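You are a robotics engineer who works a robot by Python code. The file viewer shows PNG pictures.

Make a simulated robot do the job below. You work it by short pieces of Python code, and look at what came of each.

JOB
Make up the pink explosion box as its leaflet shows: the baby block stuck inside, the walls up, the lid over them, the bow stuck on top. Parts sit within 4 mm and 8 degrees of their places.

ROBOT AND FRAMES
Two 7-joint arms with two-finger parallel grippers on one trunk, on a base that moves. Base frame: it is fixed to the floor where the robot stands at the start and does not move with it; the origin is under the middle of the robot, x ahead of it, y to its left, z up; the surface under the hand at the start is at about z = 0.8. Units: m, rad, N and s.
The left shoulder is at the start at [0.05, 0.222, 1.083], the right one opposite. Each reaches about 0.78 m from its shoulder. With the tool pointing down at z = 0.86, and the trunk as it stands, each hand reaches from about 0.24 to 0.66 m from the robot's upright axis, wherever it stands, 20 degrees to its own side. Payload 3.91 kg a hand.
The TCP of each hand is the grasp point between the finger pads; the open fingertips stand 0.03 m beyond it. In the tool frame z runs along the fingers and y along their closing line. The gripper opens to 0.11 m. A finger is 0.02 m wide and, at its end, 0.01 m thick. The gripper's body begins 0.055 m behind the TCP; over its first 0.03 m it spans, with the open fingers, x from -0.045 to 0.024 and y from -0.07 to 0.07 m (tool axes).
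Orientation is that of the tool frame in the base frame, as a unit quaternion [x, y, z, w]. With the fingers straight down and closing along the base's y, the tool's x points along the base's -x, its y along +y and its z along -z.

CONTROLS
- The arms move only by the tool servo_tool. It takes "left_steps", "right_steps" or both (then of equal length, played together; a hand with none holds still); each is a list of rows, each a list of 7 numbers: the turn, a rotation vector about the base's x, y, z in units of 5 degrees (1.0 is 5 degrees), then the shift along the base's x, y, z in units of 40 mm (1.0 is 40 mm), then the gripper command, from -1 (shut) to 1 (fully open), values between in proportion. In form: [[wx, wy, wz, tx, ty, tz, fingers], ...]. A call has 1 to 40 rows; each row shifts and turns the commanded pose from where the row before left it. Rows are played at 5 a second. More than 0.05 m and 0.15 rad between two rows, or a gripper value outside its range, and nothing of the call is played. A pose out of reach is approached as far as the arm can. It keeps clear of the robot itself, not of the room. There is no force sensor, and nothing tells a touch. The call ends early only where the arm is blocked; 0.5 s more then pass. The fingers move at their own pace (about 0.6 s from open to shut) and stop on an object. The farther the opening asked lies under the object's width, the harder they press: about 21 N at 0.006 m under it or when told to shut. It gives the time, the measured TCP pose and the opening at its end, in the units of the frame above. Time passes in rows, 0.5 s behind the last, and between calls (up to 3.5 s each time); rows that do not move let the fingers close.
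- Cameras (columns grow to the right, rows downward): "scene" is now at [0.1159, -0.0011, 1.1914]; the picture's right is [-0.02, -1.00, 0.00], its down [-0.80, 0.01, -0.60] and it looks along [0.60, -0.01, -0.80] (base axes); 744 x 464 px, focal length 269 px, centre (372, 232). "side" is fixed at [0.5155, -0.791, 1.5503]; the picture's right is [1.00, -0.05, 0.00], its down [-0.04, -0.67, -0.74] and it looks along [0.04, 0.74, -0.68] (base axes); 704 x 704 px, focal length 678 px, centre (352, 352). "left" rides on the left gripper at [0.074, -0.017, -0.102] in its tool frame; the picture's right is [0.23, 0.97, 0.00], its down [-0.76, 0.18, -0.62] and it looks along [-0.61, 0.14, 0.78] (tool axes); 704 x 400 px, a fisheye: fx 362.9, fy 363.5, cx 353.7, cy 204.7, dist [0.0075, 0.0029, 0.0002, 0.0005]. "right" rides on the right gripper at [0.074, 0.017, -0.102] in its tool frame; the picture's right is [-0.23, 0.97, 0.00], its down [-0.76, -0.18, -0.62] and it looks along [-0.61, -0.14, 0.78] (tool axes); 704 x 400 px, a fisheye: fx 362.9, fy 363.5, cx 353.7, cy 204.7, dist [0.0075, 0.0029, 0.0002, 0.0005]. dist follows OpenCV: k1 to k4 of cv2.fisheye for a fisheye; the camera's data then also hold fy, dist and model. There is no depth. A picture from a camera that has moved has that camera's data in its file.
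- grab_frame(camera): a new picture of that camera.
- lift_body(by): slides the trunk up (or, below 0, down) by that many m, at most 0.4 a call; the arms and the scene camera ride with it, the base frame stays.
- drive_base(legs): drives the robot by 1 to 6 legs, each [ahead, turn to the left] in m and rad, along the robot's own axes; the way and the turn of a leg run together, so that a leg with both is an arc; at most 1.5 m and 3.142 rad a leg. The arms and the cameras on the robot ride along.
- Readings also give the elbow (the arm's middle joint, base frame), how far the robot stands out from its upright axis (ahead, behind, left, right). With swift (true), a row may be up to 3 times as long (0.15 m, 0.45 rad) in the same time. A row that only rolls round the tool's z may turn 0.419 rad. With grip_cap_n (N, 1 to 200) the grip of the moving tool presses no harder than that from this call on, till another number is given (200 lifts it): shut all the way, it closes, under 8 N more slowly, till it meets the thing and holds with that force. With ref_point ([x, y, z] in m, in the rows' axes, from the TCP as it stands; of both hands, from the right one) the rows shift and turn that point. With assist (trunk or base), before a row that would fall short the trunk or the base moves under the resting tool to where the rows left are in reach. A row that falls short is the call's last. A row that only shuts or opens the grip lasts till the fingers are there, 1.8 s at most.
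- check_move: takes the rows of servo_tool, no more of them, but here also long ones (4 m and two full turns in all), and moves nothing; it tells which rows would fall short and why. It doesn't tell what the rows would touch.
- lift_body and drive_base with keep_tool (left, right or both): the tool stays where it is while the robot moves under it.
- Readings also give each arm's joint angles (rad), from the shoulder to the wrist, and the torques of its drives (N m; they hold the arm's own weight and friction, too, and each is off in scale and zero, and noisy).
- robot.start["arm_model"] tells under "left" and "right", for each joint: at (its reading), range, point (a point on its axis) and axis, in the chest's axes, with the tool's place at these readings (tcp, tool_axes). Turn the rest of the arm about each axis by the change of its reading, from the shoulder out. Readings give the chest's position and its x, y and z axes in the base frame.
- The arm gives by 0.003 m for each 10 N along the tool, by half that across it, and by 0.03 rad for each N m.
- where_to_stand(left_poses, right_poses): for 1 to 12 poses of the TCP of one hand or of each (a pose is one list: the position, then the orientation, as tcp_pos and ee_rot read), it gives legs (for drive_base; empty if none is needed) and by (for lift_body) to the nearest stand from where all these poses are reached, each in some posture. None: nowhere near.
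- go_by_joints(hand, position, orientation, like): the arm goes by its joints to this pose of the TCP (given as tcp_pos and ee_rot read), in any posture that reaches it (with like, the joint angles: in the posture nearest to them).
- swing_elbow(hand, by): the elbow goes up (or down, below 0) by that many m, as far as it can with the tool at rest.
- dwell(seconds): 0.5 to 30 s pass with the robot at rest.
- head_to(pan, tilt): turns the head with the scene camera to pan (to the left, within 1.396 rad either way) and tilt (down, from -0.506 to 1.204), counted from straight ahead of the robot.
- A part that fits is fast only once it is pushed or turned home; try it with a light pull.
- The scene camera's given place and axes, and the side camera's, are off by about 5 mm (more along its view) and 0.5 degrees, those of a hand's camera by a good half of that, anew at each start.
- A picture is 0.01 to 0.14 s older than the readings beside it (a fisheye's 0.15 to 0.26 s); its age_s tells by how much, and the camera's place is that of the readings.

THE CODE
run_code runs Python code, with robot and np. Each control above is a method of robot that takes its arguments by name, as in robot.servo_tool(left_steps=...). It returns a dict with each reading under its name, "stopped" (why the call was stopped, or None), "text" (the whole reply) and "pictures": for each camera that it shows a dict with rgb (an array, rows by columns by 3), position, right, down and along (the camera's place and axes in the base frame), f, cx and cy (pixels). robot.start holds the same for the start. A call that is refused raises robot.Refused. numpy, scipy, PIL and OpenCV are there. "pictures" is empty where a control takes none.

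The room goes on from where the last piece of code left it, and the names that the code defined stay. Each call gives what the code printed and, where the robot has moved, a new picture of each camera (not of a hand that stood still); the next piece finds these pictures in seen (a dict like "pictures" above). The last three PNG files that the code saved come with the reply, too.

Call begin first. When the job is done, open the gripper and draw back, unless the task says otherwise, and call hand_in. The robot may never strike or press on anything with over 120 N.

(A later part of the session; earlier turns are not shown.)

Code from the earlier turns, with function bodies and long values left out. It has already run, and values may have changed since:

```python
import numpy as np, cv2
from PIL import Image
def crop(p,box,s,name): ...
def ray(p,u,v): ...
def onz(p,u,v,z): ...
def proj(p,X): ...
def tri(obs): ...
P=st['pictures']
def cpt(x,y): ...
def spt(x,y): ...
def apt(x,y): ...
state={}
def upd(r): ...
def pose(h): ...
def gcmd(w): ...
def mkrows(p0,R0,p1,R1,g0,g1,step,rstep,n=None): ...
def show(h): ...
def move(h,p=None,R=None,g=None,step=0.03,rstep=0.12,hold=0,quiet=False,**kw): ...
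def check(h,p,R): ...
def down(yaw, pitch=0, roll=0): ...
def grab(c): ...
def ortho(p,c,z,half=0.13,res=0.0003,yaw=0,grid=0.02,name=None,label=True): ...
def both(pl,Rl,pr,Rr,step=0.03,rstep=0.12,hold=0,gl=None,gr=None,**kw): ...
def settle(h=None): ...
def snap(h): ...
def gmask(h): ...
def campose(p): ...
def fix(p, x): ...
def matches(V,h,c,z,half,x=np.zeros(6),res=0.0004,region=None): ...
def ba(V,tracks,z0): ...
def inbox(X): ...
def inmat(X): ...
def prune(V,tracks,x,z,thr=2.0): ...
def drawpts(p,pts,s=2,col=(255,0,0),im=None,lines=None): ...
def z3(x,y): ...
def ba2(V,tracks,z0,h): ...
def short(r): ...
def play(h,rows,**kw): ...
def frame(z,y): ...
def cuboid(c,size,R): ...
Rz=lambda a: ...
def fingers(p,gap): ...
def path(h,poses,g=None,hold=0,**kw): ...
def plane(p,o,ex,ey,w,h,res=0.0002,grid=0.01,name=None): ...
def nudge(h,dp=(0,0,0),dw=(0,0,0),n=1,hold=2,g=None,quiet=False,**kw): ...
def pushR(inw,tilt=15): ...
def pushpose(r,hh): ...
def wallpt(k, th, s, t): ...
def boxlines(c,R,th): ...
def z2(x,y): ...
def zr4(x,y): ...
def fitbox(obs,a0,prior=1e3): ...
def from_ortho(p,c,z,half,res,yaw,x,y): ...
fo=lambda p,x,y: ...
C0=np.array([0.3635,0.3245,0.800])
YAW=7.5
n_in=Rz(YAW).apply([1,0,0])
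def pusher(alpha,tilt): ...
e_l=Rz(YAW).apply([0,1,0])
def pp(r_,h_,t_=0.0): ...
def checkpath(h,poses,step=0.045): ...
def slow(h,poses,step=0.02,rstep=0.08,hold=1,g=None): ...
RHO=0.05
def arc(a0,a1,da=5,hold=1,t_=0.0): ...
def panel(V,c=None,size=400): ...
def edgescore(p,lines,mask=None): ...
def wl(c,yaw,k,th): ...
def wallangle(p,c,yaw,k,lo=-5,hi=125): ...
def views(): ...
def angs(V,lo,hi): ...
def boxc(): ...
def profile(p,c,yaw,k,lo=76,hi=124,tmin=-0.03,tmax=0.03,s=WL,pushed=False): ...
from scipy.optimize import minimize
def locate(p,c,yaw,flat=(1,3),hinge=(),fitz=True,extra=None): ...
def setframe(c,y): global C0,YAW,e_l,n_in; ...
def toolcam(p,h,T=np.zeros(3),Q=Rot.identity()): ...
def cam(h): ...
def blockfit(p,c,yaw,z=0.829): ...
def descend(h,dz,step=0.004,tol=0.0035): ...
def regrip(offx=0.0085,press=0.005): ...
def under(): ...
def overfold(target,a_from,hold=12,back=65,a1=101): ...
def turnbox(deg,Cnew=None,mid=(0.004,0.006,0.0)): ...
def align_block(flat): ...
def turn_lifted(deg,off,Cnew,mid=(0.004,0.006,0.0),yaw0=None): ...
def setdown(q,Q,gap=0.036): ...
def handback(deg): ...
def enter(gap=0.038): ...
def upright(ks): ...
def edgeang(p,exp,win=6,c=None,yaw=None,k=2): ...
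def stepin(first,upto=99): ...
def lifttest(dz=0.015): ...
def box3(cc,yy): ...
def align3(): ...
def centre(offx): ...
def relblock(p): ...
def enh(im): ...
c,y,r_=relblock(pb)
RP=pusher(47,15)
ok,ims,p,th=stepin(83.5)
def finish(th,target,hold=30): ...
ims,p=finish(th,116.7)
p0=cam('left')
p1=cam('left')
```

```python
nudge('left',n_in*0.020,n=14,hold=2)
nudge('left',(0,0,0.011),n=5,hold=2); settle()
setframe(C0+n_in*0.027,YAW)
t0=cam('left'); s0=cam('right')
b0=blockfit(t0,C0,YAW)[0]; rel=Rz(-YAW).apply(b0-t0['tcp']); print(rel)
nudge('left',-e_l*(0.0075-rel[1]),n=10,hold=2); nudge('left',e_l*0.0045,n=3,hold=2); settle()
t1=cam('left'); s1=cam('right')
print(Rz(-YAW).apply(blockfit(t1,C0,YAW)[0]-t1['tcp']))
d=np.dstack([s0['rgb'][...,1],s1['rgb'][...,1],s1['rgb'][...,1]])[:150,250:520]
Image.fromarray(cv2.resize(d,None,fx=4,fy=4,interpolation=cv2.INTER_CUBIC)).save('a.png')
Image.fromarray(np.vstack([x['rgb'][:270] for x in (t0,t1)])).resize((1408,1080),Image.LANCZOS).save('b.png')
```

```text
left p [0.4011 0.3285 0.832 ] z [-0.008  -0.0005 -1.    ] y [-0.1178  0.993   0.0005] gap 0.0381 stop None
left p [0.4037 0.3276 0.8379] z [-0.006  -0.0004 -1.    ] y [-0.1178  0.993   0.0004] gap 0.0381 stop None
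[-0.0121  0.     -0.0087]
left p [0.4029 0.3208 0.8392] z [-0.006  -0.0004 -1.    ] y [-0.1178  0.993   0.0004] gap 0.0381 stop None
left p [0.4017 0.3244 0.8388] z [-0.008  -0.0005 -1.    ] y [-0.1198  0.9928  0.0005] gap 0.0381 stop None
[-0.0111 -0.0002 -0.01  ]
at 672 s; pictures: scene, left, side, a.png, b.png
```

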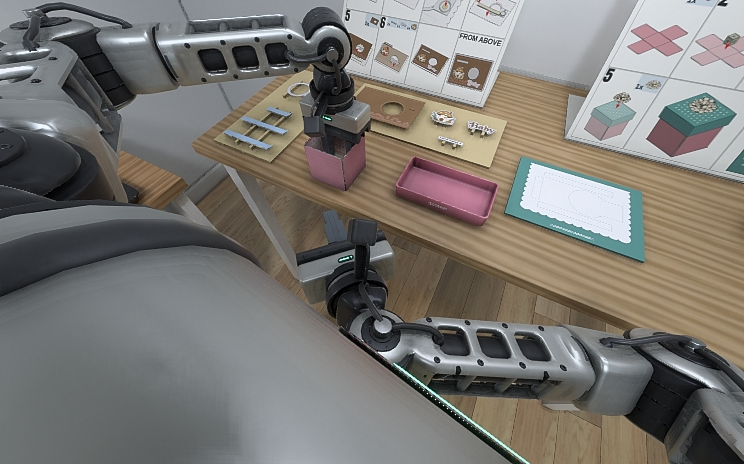

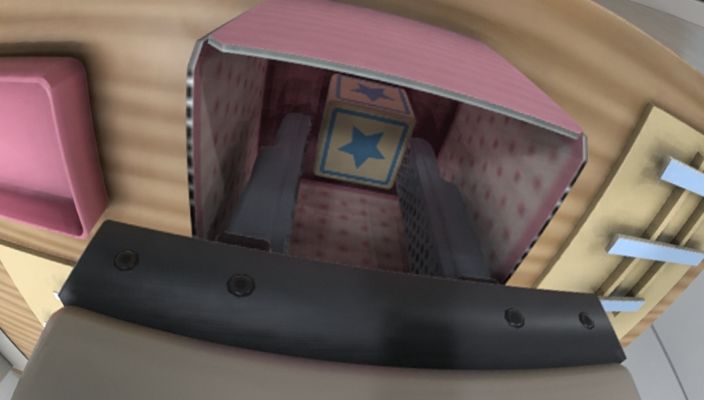

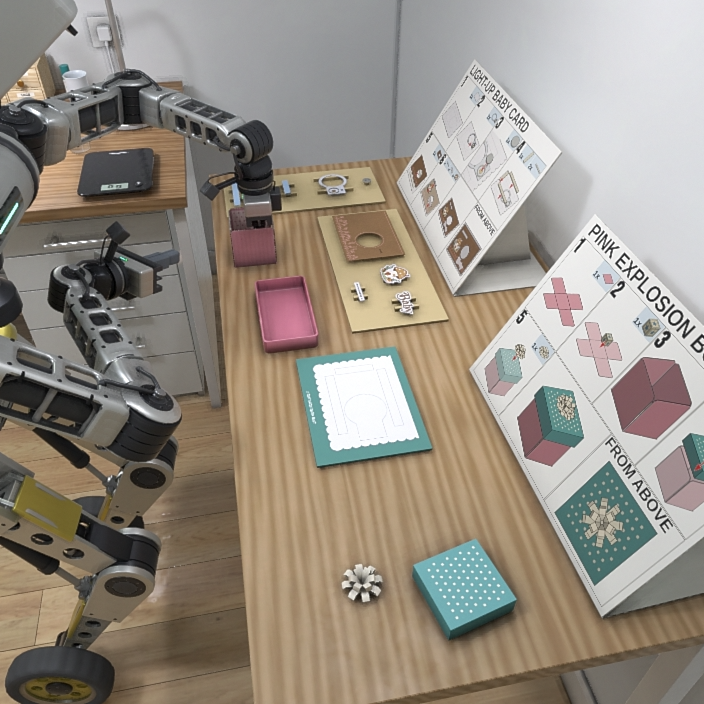

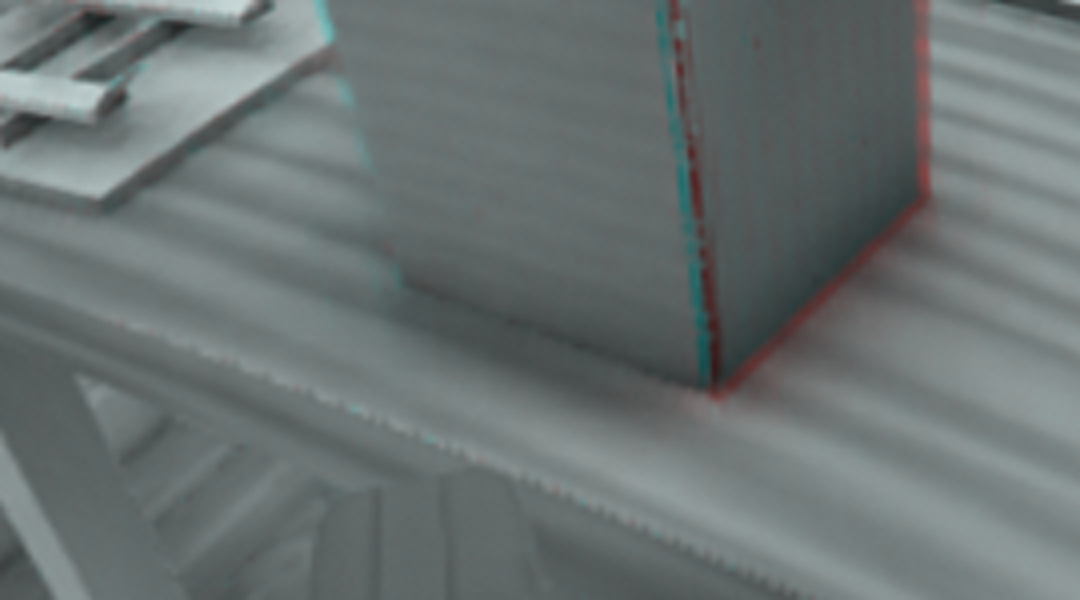

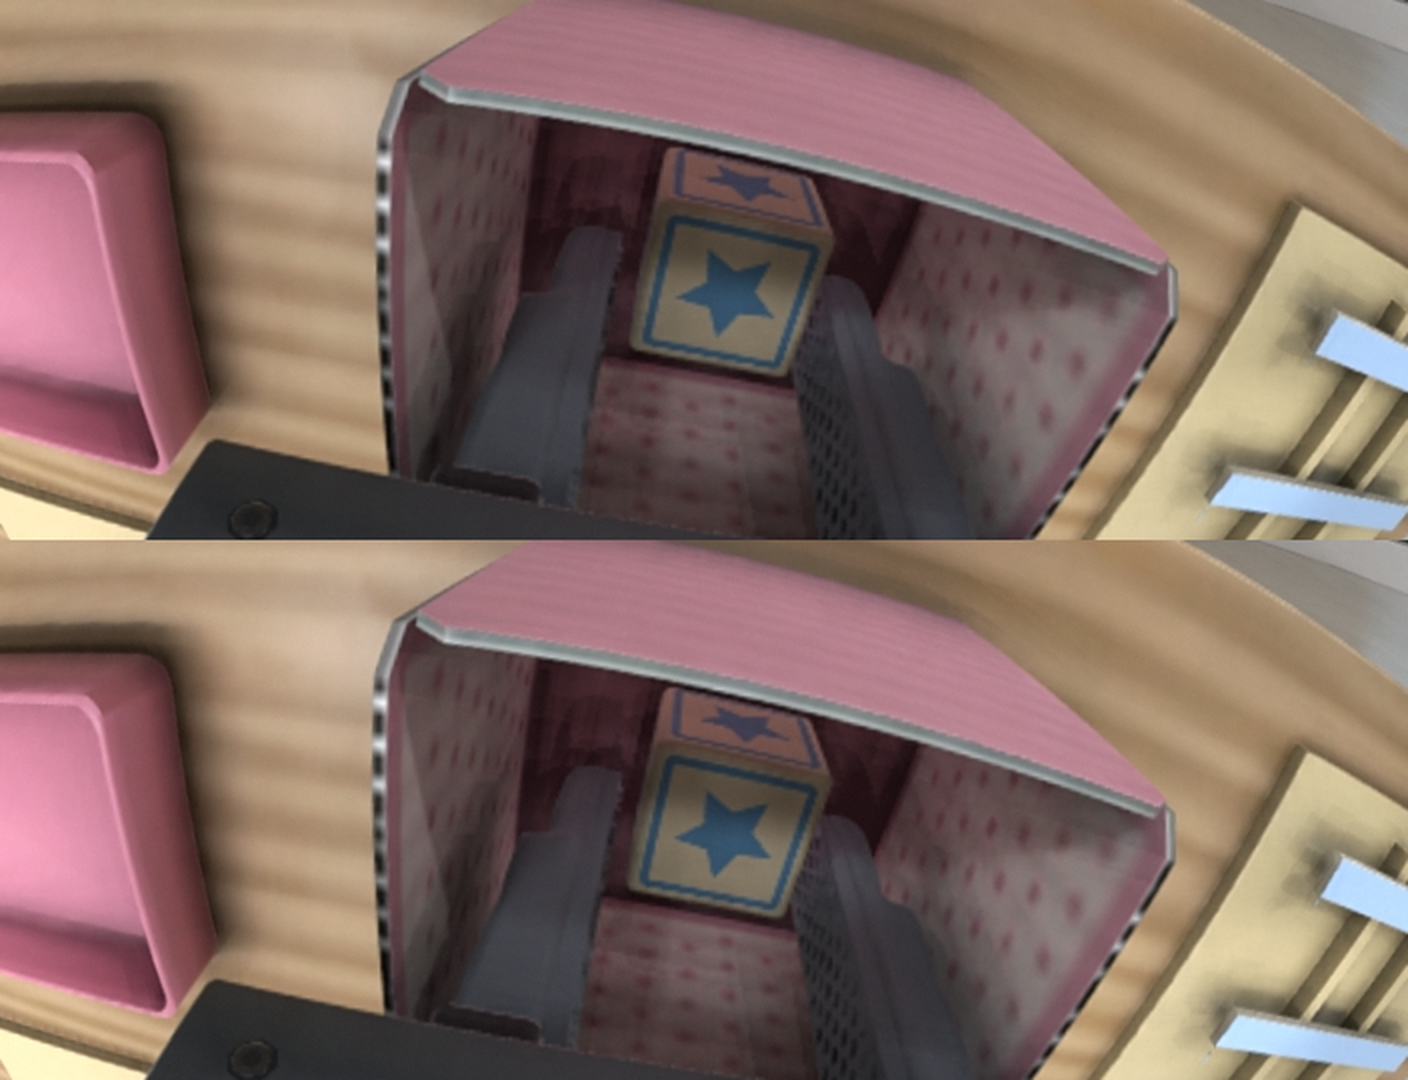

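```python
nudge('left',(0,0,0.09),n=12,hold=1)
setframe([0.3895,0.3228,0.8002],6.7)
move('left',C0+n_in*0.012+[0,0,0.145],down(YAW,-20),step=0.02,hold=2); settle()
u1=cam('left')
move('left',C0+n_in*(-0.03)+[0,0,0.135],down(YAW,0),step=0.02,hold=2); settle()
u2=cam('left')
Image.fromarray(np.hstack([ortho(p,C0,0.8795,yaw=YAW,half=0.055,res=0.00014,grid=0.01) for p in (u1,u2)])).save('a.png')
Image.fromarray(enh(ortho(u1,C0,0.8002,yaw=YAW,half=0.05,res=0.0001,grid=0.01))).save('b.png')
```

```text
left p [0.4034 0.3255 0.9291] z [-0.004  -0.0002 -1.    ] y [-0.1198  0.9928  0.0002] gap 0.0381 stop None
  >> left joints allow a turn about the tool's z of: [0.524, -5.411]
left p [0.3994 0.325  0.9448] z [-0.3393 -0.0371 -0.9399] y [-0.1133  0.9936  0.0017] gap 0.0381 stop None
  >> left joints allow a turn about the tool's z of: [0.698, -5.236]
left p [0.3601 0.3184 0.9342] z [ 0.002   0.0001 -1.    ] y [-0.1178  0.993  -0.0001] gap 0.0381 stop None
at 679 s; pictures: scene, left, side, a.png, b.png
```

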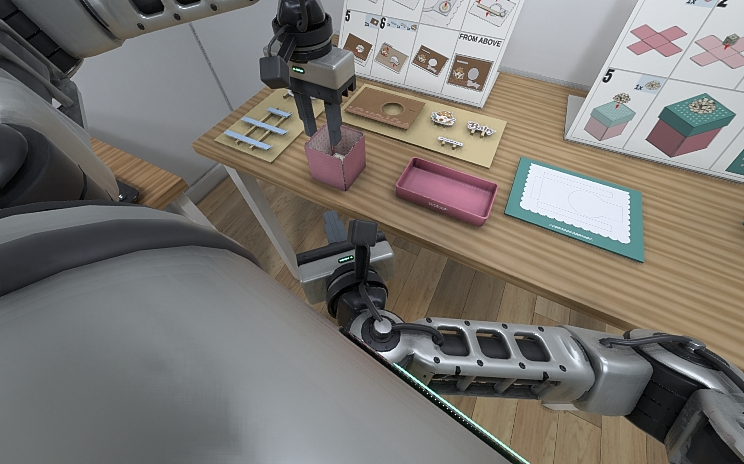

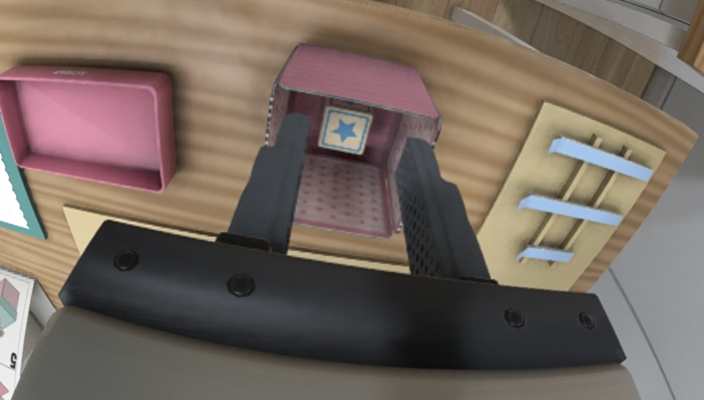

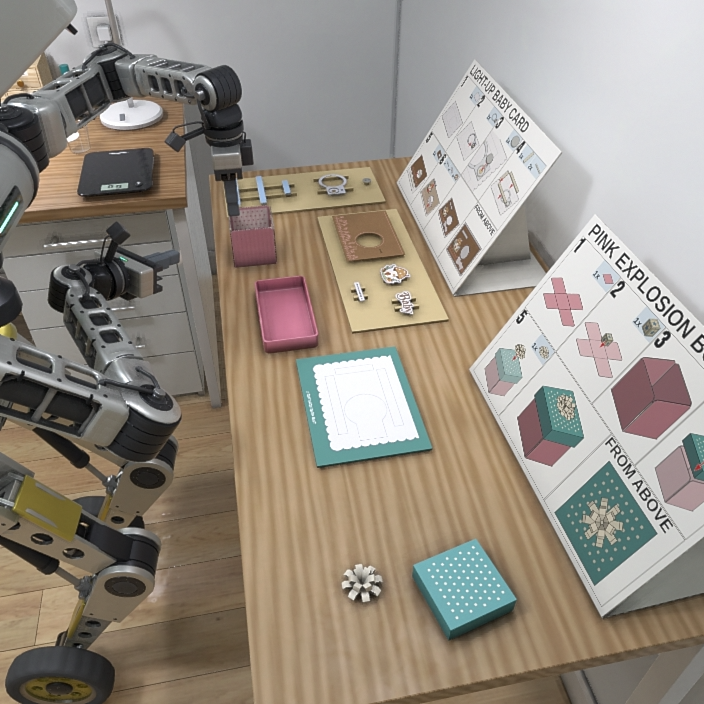

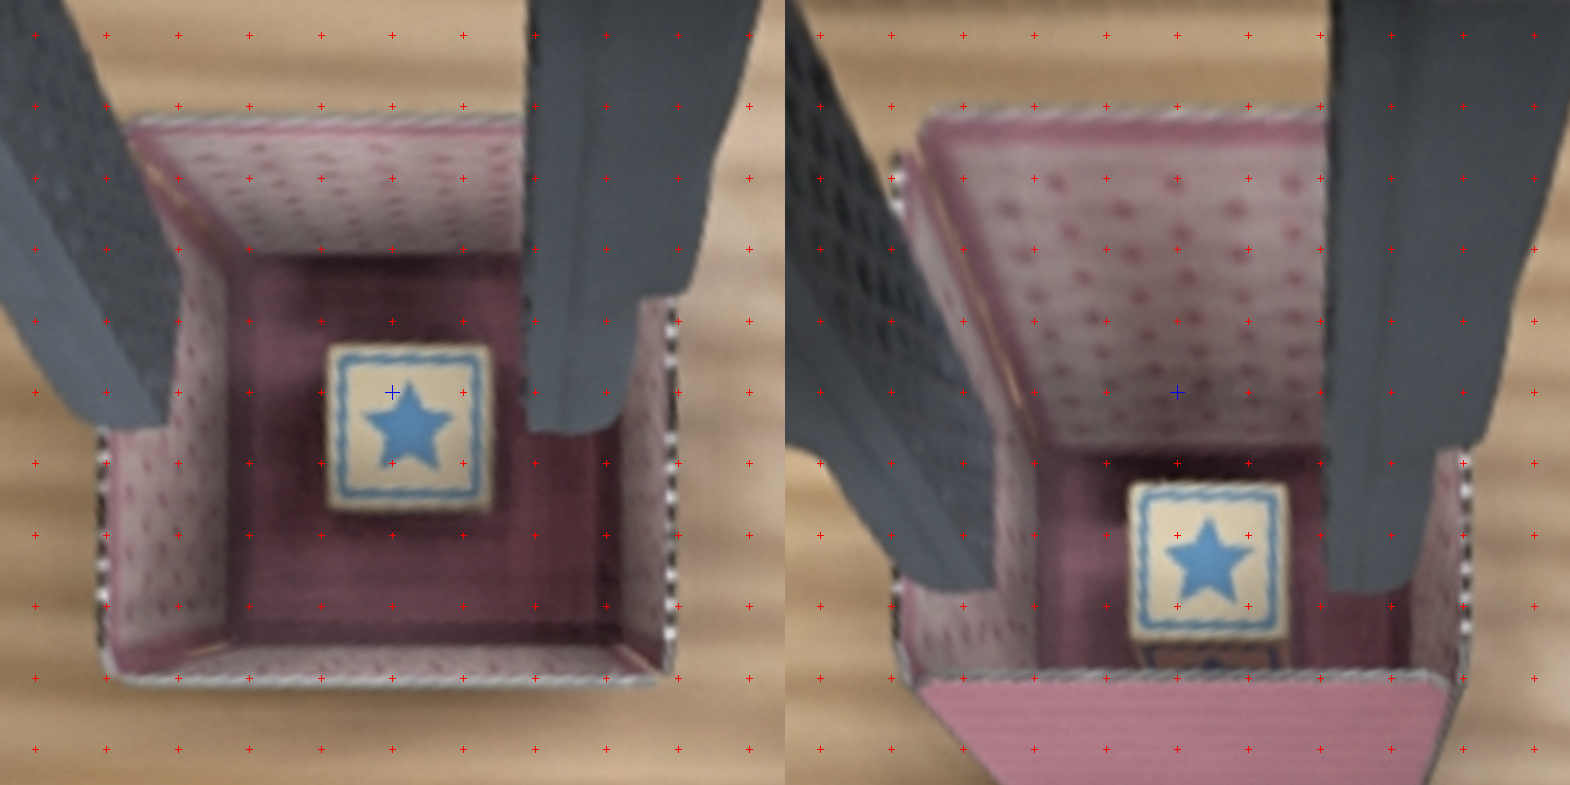

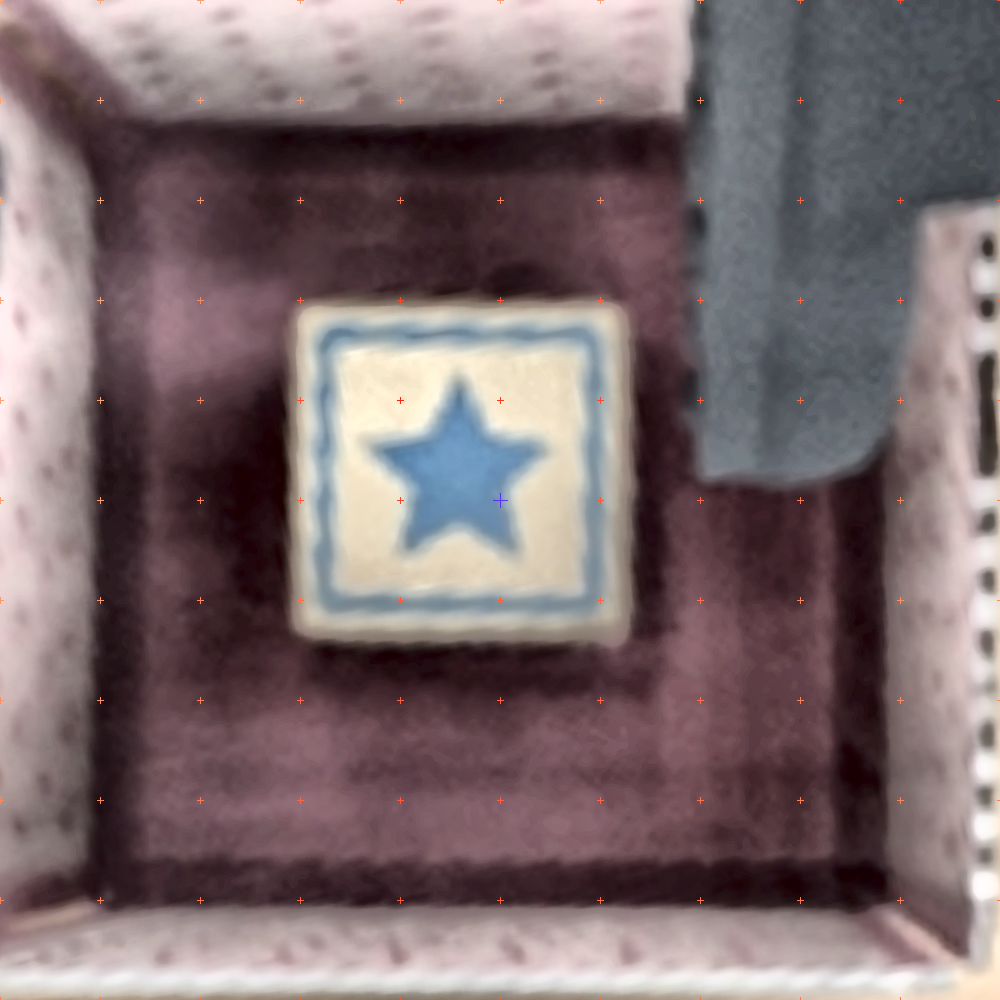

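```python
move('left',[0.36,0.30,1.02],down(7),g=1)
slow('right',[(np.array([0.30,0.12,0.93]),RP),(np.array([0.36,-0.08,0.98]),pusher(47,45)),(np.array([0.38,-0.22,1.0]),down(-45))],step=0.025)
move('right',g=1)
print(state['text'])
for uv in [(413,566),(474,540),(516,598),(450,627)]: print(onz(P['side'],*uv,0.825))
ps=[[0.667,-0.401,0.84]+list(down(-58).as_quat()),[0.55,-0.385,0.835]+list(down(-45).as_quat()),[0.39,0.323,0.92]+list(down(7).as_quat())]
print(robot.where_to_stand(right_poses=ps)['text'])
```

```text
>> left joints allow a turn about the tool's z of: [0.873, -5.061]
left p [0.3606 0.3009 1.0214] z [ 0.0001 -0.002  -1.    ] y [-0.1198  0.9928 -0.002 ] gap 0.1096 stop None
  >> right hand out of reach, approached as far as the arm can: row 10 (row 10: joint 4 at its end (1 is at the shoulder); short by 0.023 m and 0.052 rad)
  >> right joints allow a turn about the tool's z of: [4.014, -2.618]
right p [0.3303 0.0307 0.9529] z [ 0.5185  0.7086 -0.4786] y [ 0.8084 -0.5886  0.0042] gap 0.0001 stop None
  >> right joints allow a turn about the tool's z of: [4.014, -2.618]
right p [0.33   0.0306 0.953 ] z [ 0.5185  0.7086 -0.4786] y [ 0.8084 -0.5886  0.0042] gap 0.1102 stop None
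t: 682.9
left_tcp_pos: [0.3608, 0.3009, 1.0211]
left_ee_rot: [-0.059, 0.998, -0.002, 0.0]
left_finger_gap: 0.1096
left_joint angles: [1.674, 1.206, -1.246, 2.03, -1.339, 1.925, -2.15]
left_joint torques: [7.74, -0.71, 5.22, -2.49, 0.17, -0.12, 0.12]
left_elbow: [0.1746, 0.4939, 1.1047]
right_tcp_pos: [0.33, 0.0306, 0.953]
right_ee_rot: [0.766, 0.391, 0.456, -0.23]
right_finger_gap: 0.1102
right_joint angles: [1.358, 0.646, -1.59, 2.512, 0.405, -1.042, -1.97]
right_joint torques: [9.18, 2.12, 5.42, 0.59, -0.9, 0.43, -0.13]
right_elbow: [0.2929, -0.3869, 1.0341]
right joints allow a turn about the tool's z of: [4.014, -2.618]
trunk travel left (down, up): [-0.329, 0.153]
robot x, y, heading: [-0.0036, -0.001, -0.001]
stands out: [0.408, 0.293, 0.56, 0.443]
chest position: [-0.001, -0.0002, 1.0872]
chest axes: [[1.0, 0.0, 0.0], [0.0, 1.0, 0.0], [0.0, 0.0, 1.0]]
head pan, tilt: [0.599, 1.0]
[ 0.6102 -0.3767  0.825 ]
[ 0.6885 -0.3461  0.825 ]
[ 0.7221 -0.4229  0.825 ]
[ 0.6419 -0.4523  0.825 ]
legs: [[0.0, 0.464], [0.1677, 0.0], [0.0, 0.059]]
by: 0.0
at 683 s; pictures: scene, right, left, side
```

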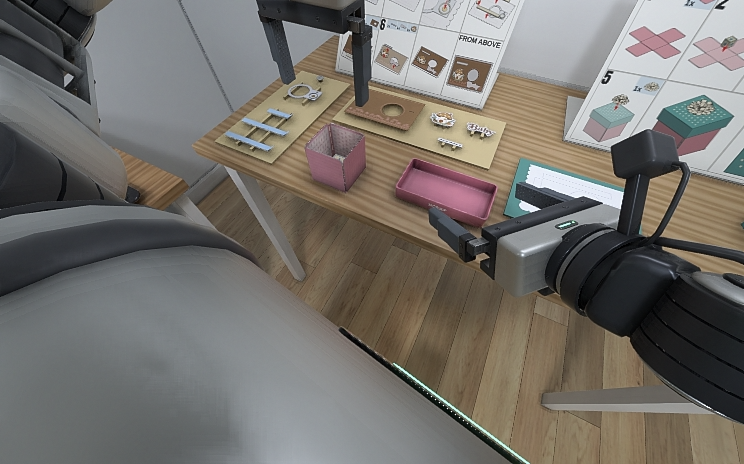

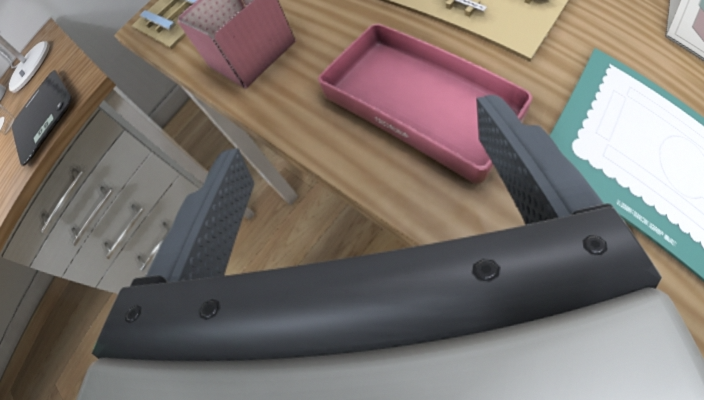

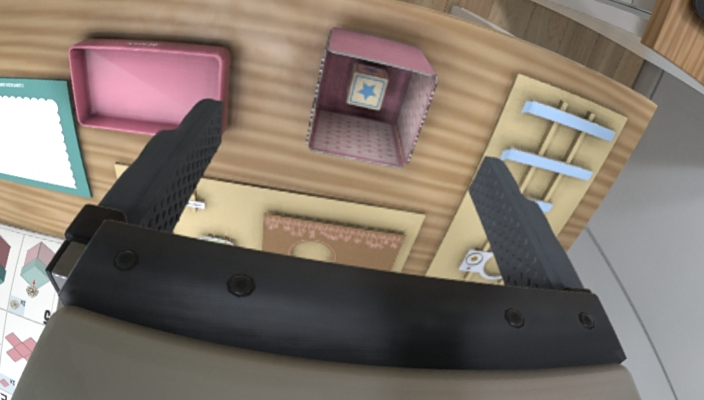

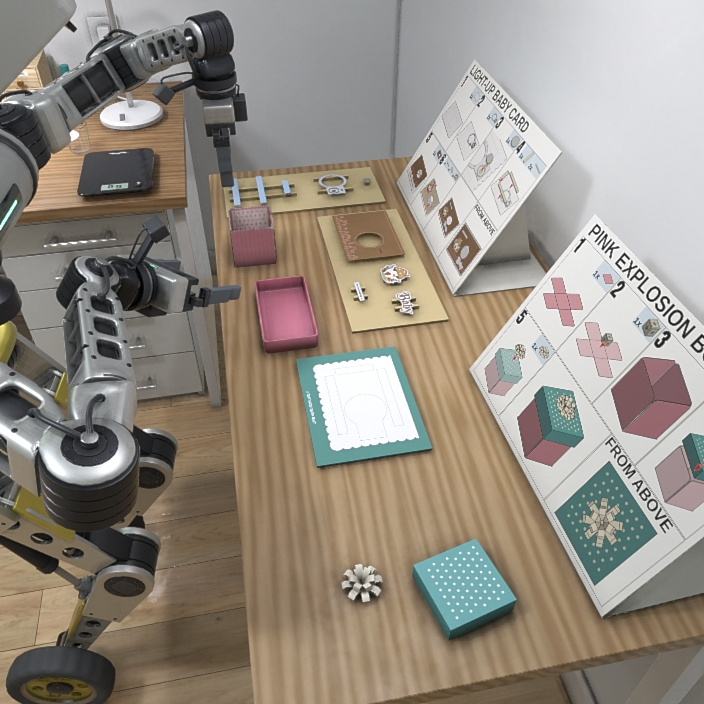

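```python
nudge('right',(0.04,0,0.05),n=3)
r=upd(robot.go_by_joints(hand='right',position=[0.38,-0.2,1.02],orientation=list(down(-20).as_quat()),like=[1.7,0.86,-1.4,1.9,-1.3,1.8,-2.0])); print(r['text'])
upd(robot.head_to(pan=0.0,tilt=1.1))
```

```text
right p [0.3679 0.0295 1.0045] z [ 0.5185  0.7086 -0.4786] y [ 0.8084 -0.5886  0.0042] gap 0.1102 stop None
t: 688.1
left_tcp_pos: [0.3609, 0.3008, 1.0213]
left_ee_rot: [-0.06, 0.998, -0.002, 0.0]
left_finger_gap: 0.1096
left_joint angles: [1.695, 1.206, -1.264, 2.025, -1.332, 1.925, -2.152]
left_joint torques: [7.54, -1.48, 5.36, -2.64, 0.16, -0.16, 0.11]
left_elbow: [0.1701, 0.4926, 1.1057]
right_tcp_pos: [0.3793, -0.2003, 1.0196]
right_ee_rot: [0.175, 0.985, 0.001, 0.001]
right_finger_gap: 0.1102
right_joint angles: [1.901, 0.908, -1.532, 1.988, -1.264, 1.754, -1.679]
right_joint torques: [10.4, 0.82, 5.71, -2.34, -0.22, 0.08, -0.15]
right_elbow: [0.2372, -0.4426, 1.1507]
trunk travel left (down, up): [-0.329, 0.153]
robot x, y, heading: [-0.0036, -0.001, -0.001]
stands out: [0.428, 0.293, 0.56, 0.505]
chest position: [0.0004, -0.0004, 1.0858]
chest axes: [[1.0, 0.0, 0.0001], [0.0, 1.0, 0.0], [-0.0001, 0.0, 1.0]]
head pan, tilt: [0.599, 1.0]
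at 689 s; pictures: scene, right, side
```

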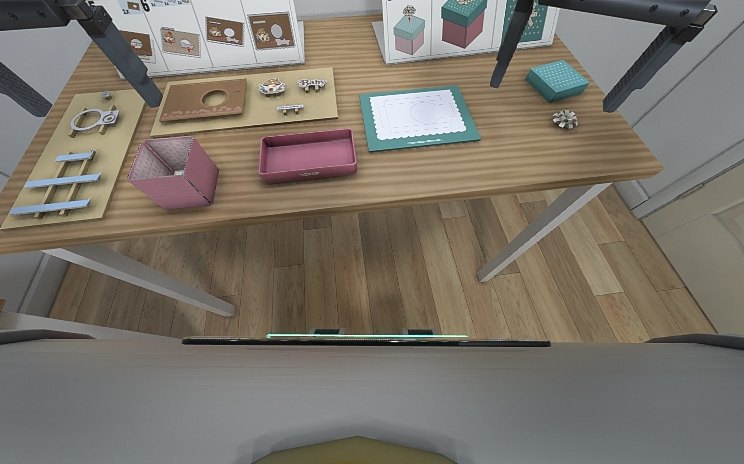

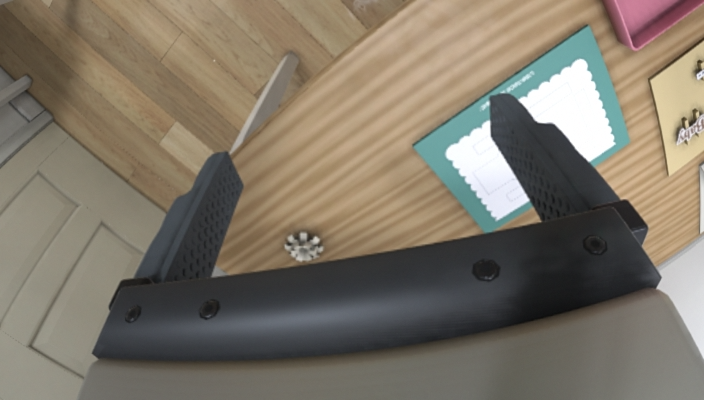

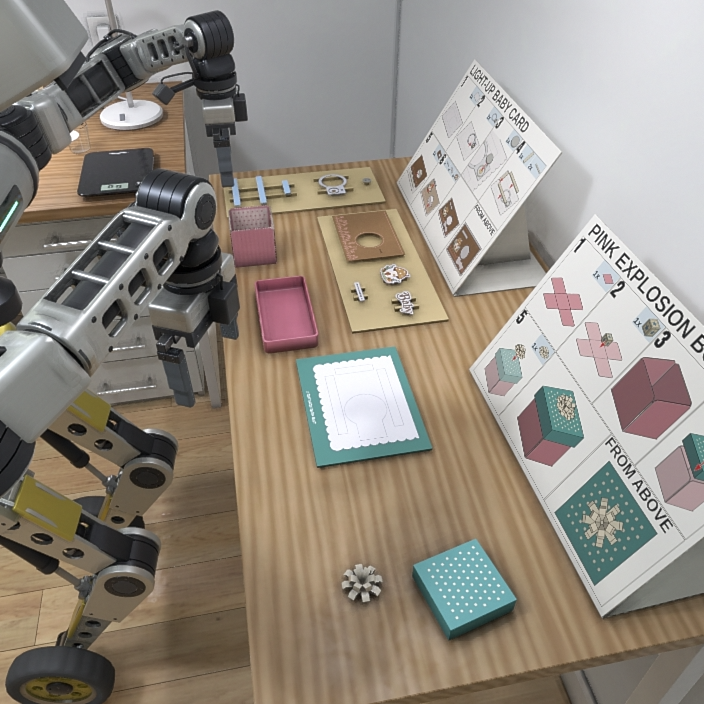

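```python
def ony(p,u,v,y):
    o,d=ray(p,u,v); return o+d*(y-o[1])/d[1]
sd=seen['side']
for n,uv,ys in [('right knee front',(160,575),(-0.1,-0.15,-0.2)),('left knee front',(177,465),(0.1,0.15,0.2)),('right wheel',(114,680),(-0.15,-0.2)),('right thigh top',(20,490),(-0.15,)),('table edge',(232,440),(-0.05,))]:
    print(n,[ony(sd,*uv,y) for y in ys])
print(onz(P['scene'],320,392,0.1),onz(P['scene'],423,392,0.1))
print(robot.drive_base.__doc__)
```

```text
right knee front [array([ 0.1839, -0.1   ,  0.3542]), array([ 0.2079, -0.15  ,  0.4407]), array([ 0.2319, -0.2   ,  0.5273])]
left knee front [array([0.2036, 0.1   , 0.436 ]), array([0.1861, 0.15  , 0.3735]), array([0.1686, 0.2   , 0.311 ])]
right wheel [array([ 0.0261, -0.15  ,  0.0101]), array([ 0.0643, -0.2   ,  0.1303])]
right thigh top [array([ 0.0487, -0.15  ,  0.7053])]
table edge [array([ 0.3568, -0.05  ,  0.6829])]
[0.2314 0.1795 0.1   ] [ 0.2258 -0.1816  0.1   ]
None
at 689 s; pictures: none, as the robot has not moved
```

```python
r=upd(robot.drive_base(legs=[[0.09,0.0],[0.0,0.55]])); print(r['text'])
upd(robot.head_to(pan=-0.7,tilt=0.8))
check('right',[0.62,-0.37,0.95],down(-68))
```

```text
t: 692.2
left_tcp_pos: [0.2429, 0.4453, 1.0211]
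left_ee_rot: [-0.327, 0.945, -0.002, 0.0]
left_finger_gap: 0.1096
left_joint angles: [1.693, 1.206, -1.262, 2.025, -1.333, 1.923, -2.152]
left_joint torques: [7.32, -1.33, 5.18, -3.01, 0.14, -0.12, 0.09]
left_elbow: [-0.0185, 0.5112, 1.1062]
right_tcp_pos: [0.5197, 0.0265, 1.0184]
right_ee_rot: [-0.099, 0.995, 0.001, 0.001]
right_finger_gap: 0.1102
right_joint angles: [1.899, 0.908, -1.532, 1.99, -1.262, 1.754, -1.677]
right_joint torques: [10.67, 1.22, 6.15, -1.94, -0.13, 0.06, -0.09]
right_elbow: [0.5255, -0.2553, 1.1482]
trunk travel left (down, up): [-0.327, 0.155]
robot x, y, heading: [0.0904, 0.0004, 0.542]
stands out: [0.427, 0.293, 0.56, 0.505]
chest position: [0.091, -0.0002, 1.0846]
chest axes: [[0.854, 0.5202, 0.0], [-0.5202, 0.854, 0.0002], [0.0001, -0.0002, 1.0]]
head pan, tilt: [-0.002, 1.1]
every row is in reach
at 694 s; pictures: scene, right, left, side
```

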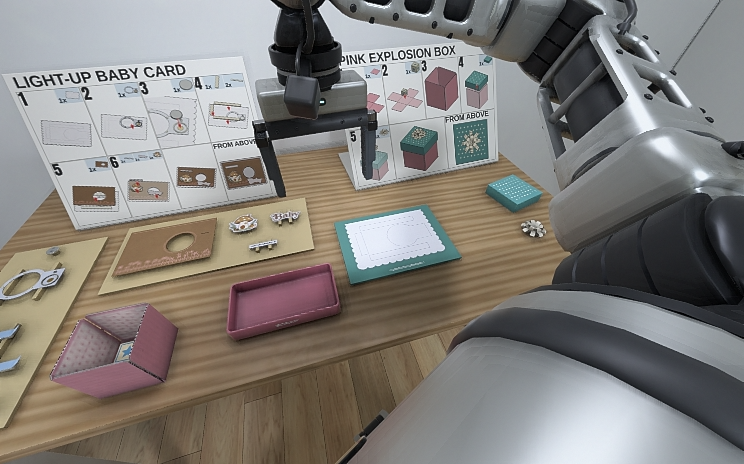

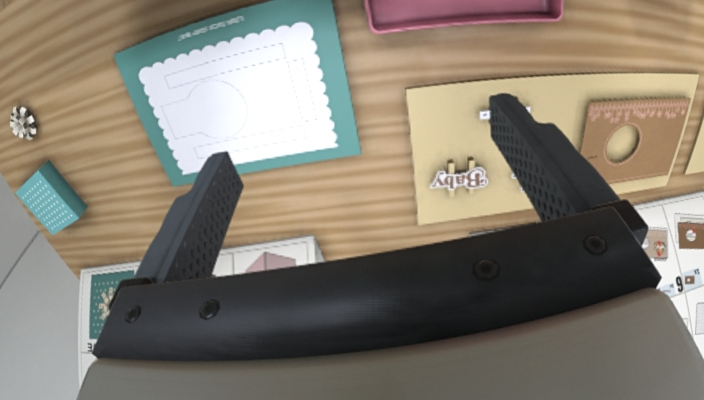

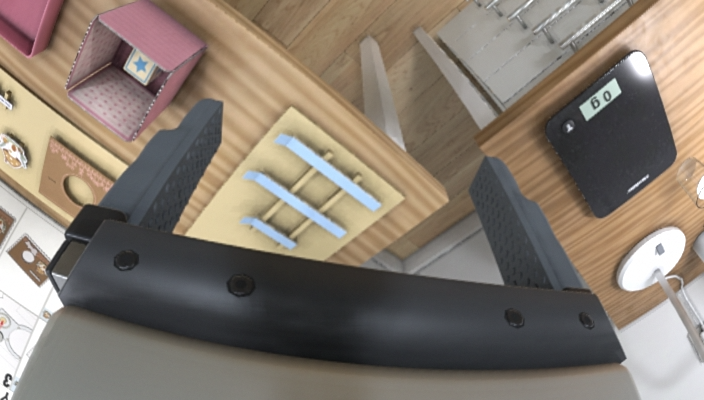

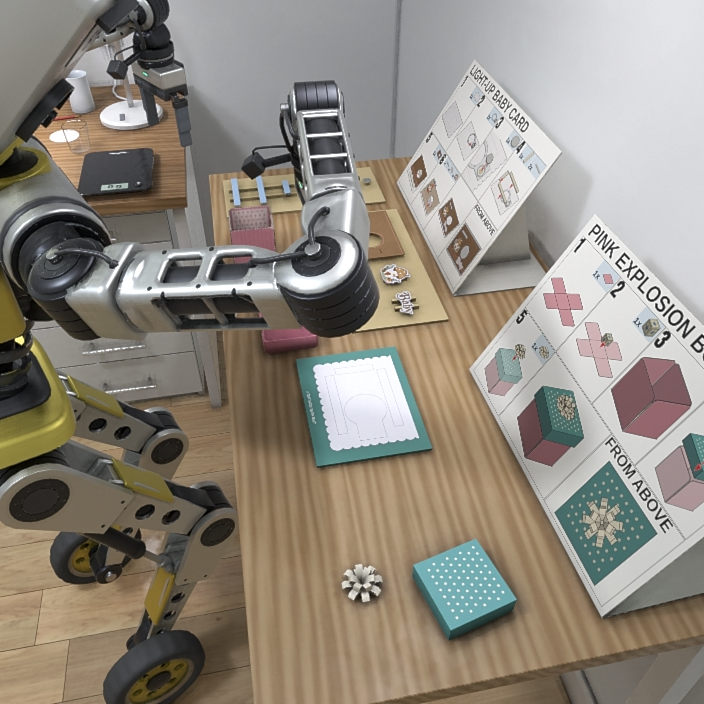

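```python
for uv in [(470,371),(605,615)]: print(onz(seen['side'],*uv,0.8))
slow('right',[(np.array([0.56,-0.2,1.0]),down(-10)),(np.array([0.68,-0.33,0.98]),down(-5,38))],step=0.025,hold=2); settle()
lf=cam('right')
Image.fromarray(cv2.resize(cv2.rotate(lf['rgb'][:300,100:620],cv2.ROTATE_180),None,fx=3,fy=3,interpolation=cv2.INTER_CUBIC)).save('a.png')
slow('right',[(np.array([0.66,-0.385,0.90]),down(-69,0))],step=0.02,hold=2); settle()
l1=cam('right')
ortho(l1,(0.666,-0.40),0.825,yaw=-69,half=0.07,res=0.00016,grid=0.01,name='b.png')
```

```text
[ 0.7454 -0.0277  0.8   ]
[ 0.8267 -0.4363  0.8   ]
  >> right joints allow a turn about the tool's z of: [5.76, -0.524]
right p [ 0.6802 -0.3288  0.9806] z [ 0.6147 -0.0551 -0.7869] y [ 0.0872  0.9962 -0.0016] gap 0.1102 stop None
  >> right joints allow a turn about the tool's z of: [4.712, -1.222]
right p [ 0.6581 -0.386   0.9011] z [ 0.0016 -0.0011 -1.    ] y [0.934  0.3573 0.0011] gap 0.1102 stop None
at 704 s; pictures: scene, right, side, a.png, b.png
```

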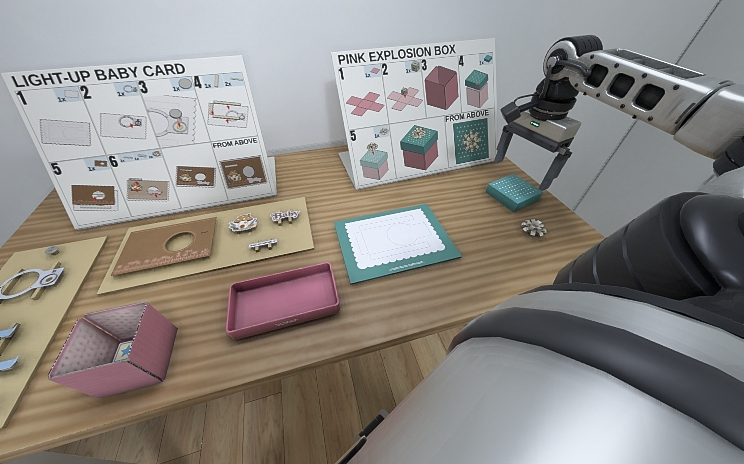

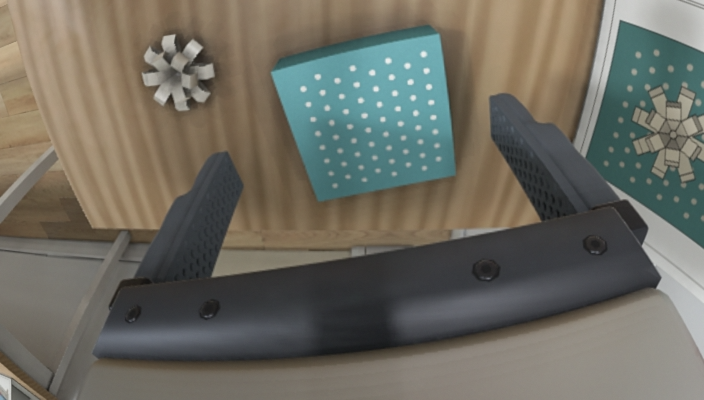

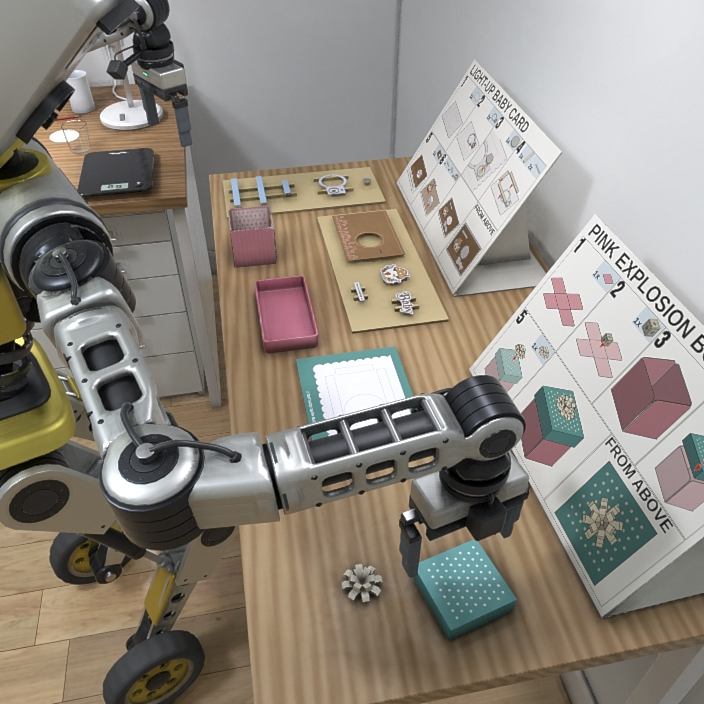

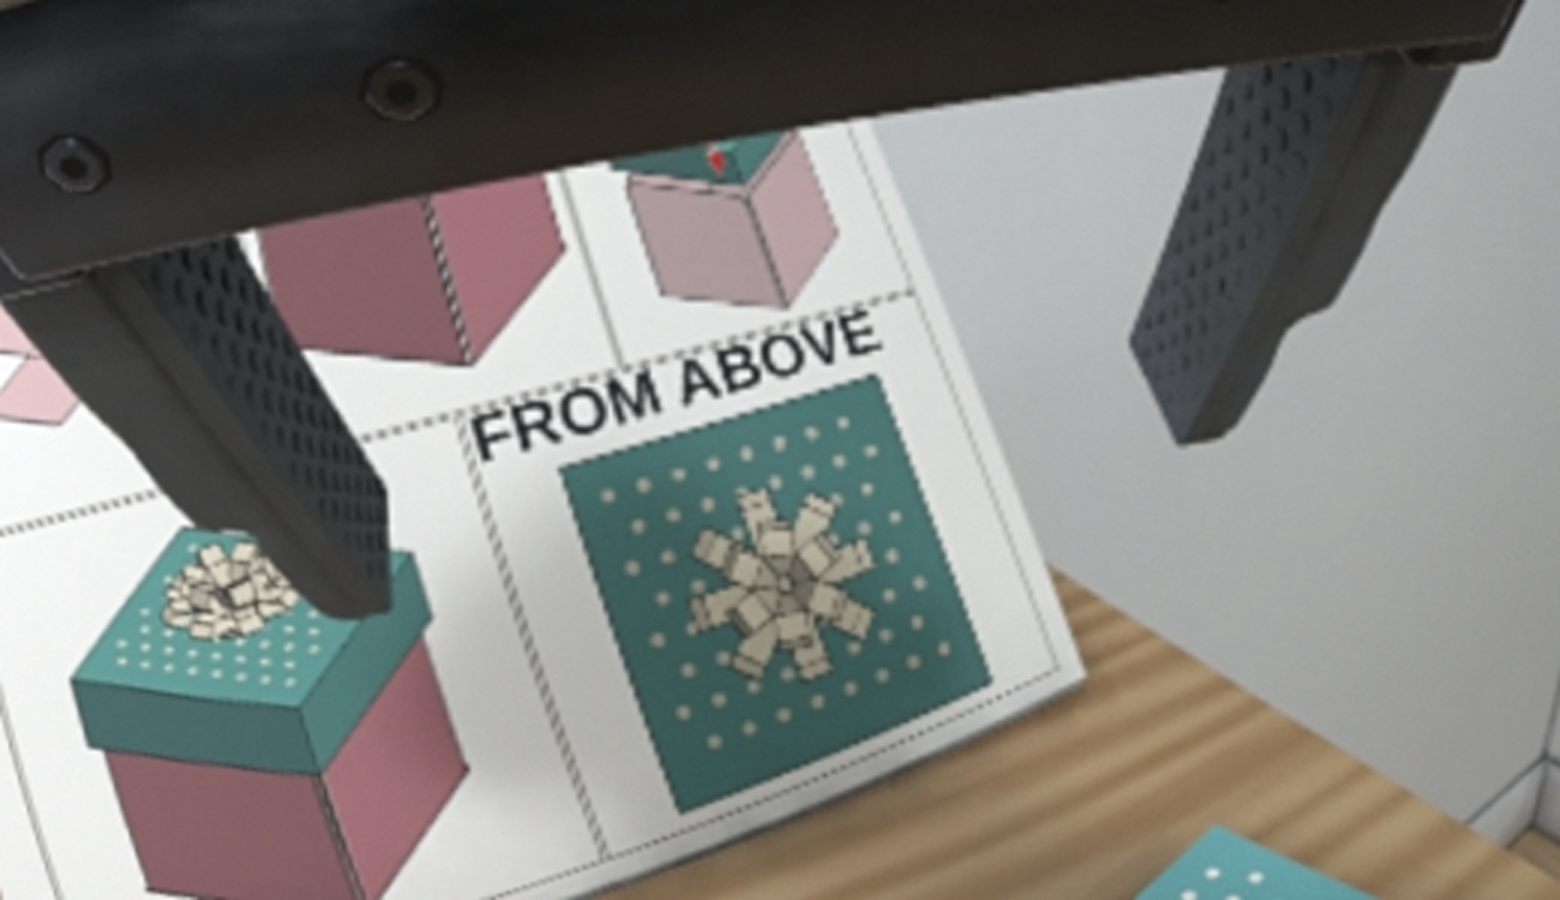

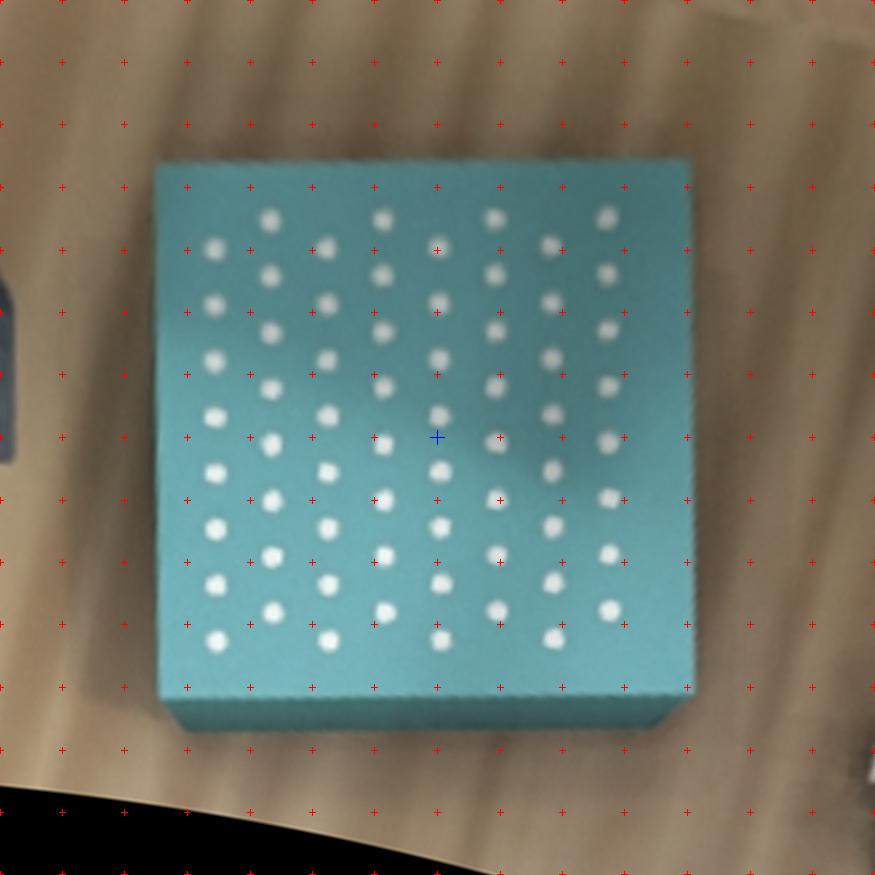

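```python
def sqlines(c,yaw,hs):
    q=[np.array(c)+Rz(yaw).apply([a*hs,b*hs,0]) for a,b in((1,1),(1,-1),(-1,-1),(-1,1))]
    return [(q[i],q[(i+1)%4]) for i in range(4)]
def lidfit(p,c,yaw,hs=0.0428,sides=(0,1,2,3)):
    f=lambda a:-edgescore(p,[sqlines(np.array(c)+[a[0]*1e-3,a[1]*1e-3,0],yaw+a[2],hs+a[3]*1e-3)[i] for i in sides])
    best=min((f([x,y,0,0]),x,y) for x in np.arange(-3,3.1,0.5) for y in np.arange(-3,3.1,0.5))
    s=minimize(f,[best[1],best[2],0,0],method='Nelder-Mead',options=dict(initial_simplex=np.array([best[1],best[2],0,0])+np.vstack([np.zeros(4),np.eye(4)*0.4]),xatol=0.02,fatol=0.5)); a=s.x
    return np.array(c)+[a[0]*1e-3,a[1]*1e-3,0],yaw+a[2],hs+a[3]*1e-3
cl=np.array([0.666,-0.40,0.825])+Rz(-69).apply([0.0015,0.0019,0])
cl,yl,hl=lidfit(l1,cl,-68.7); print(cl,yl,hl)
move('right',np.r_[cl[:2],0.868],down(yl),step=0.012,hold=2); settle()
l2=cam('right'); c2,y2,h2=lidfit(l2,cl,yl); print(c2,y2,h2,Rz(-y2).apply(c2-l2['tcp']))
im=drawpts(l2,[],2,lines=cuboid(c2-[0,0,0.0125],(2*h2,2*h2,0.025),Rz(y2))); Image.fromarray(im[:600]).save('a.png')
```

```text
[ 0.6683 -0.4006  0.825 ] -68.43691552018063 0.04276039413006687
  >> right joints allow a turn about the tool's z of: [4.712, -1.222]
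right p [ 0.67   -0.4005  0.8686] z [ 0.  0. -1.] y [0.9308 0.3656 0.    ] gap 0.1102 stop None
[ 0.6701 -0.4012  0.825 ] -68.76042079128996 0.04310466645701482 [ 0.0006 -0.0001 -0.0439]
at 705 s; pictures: scene, right, side, a.png
```

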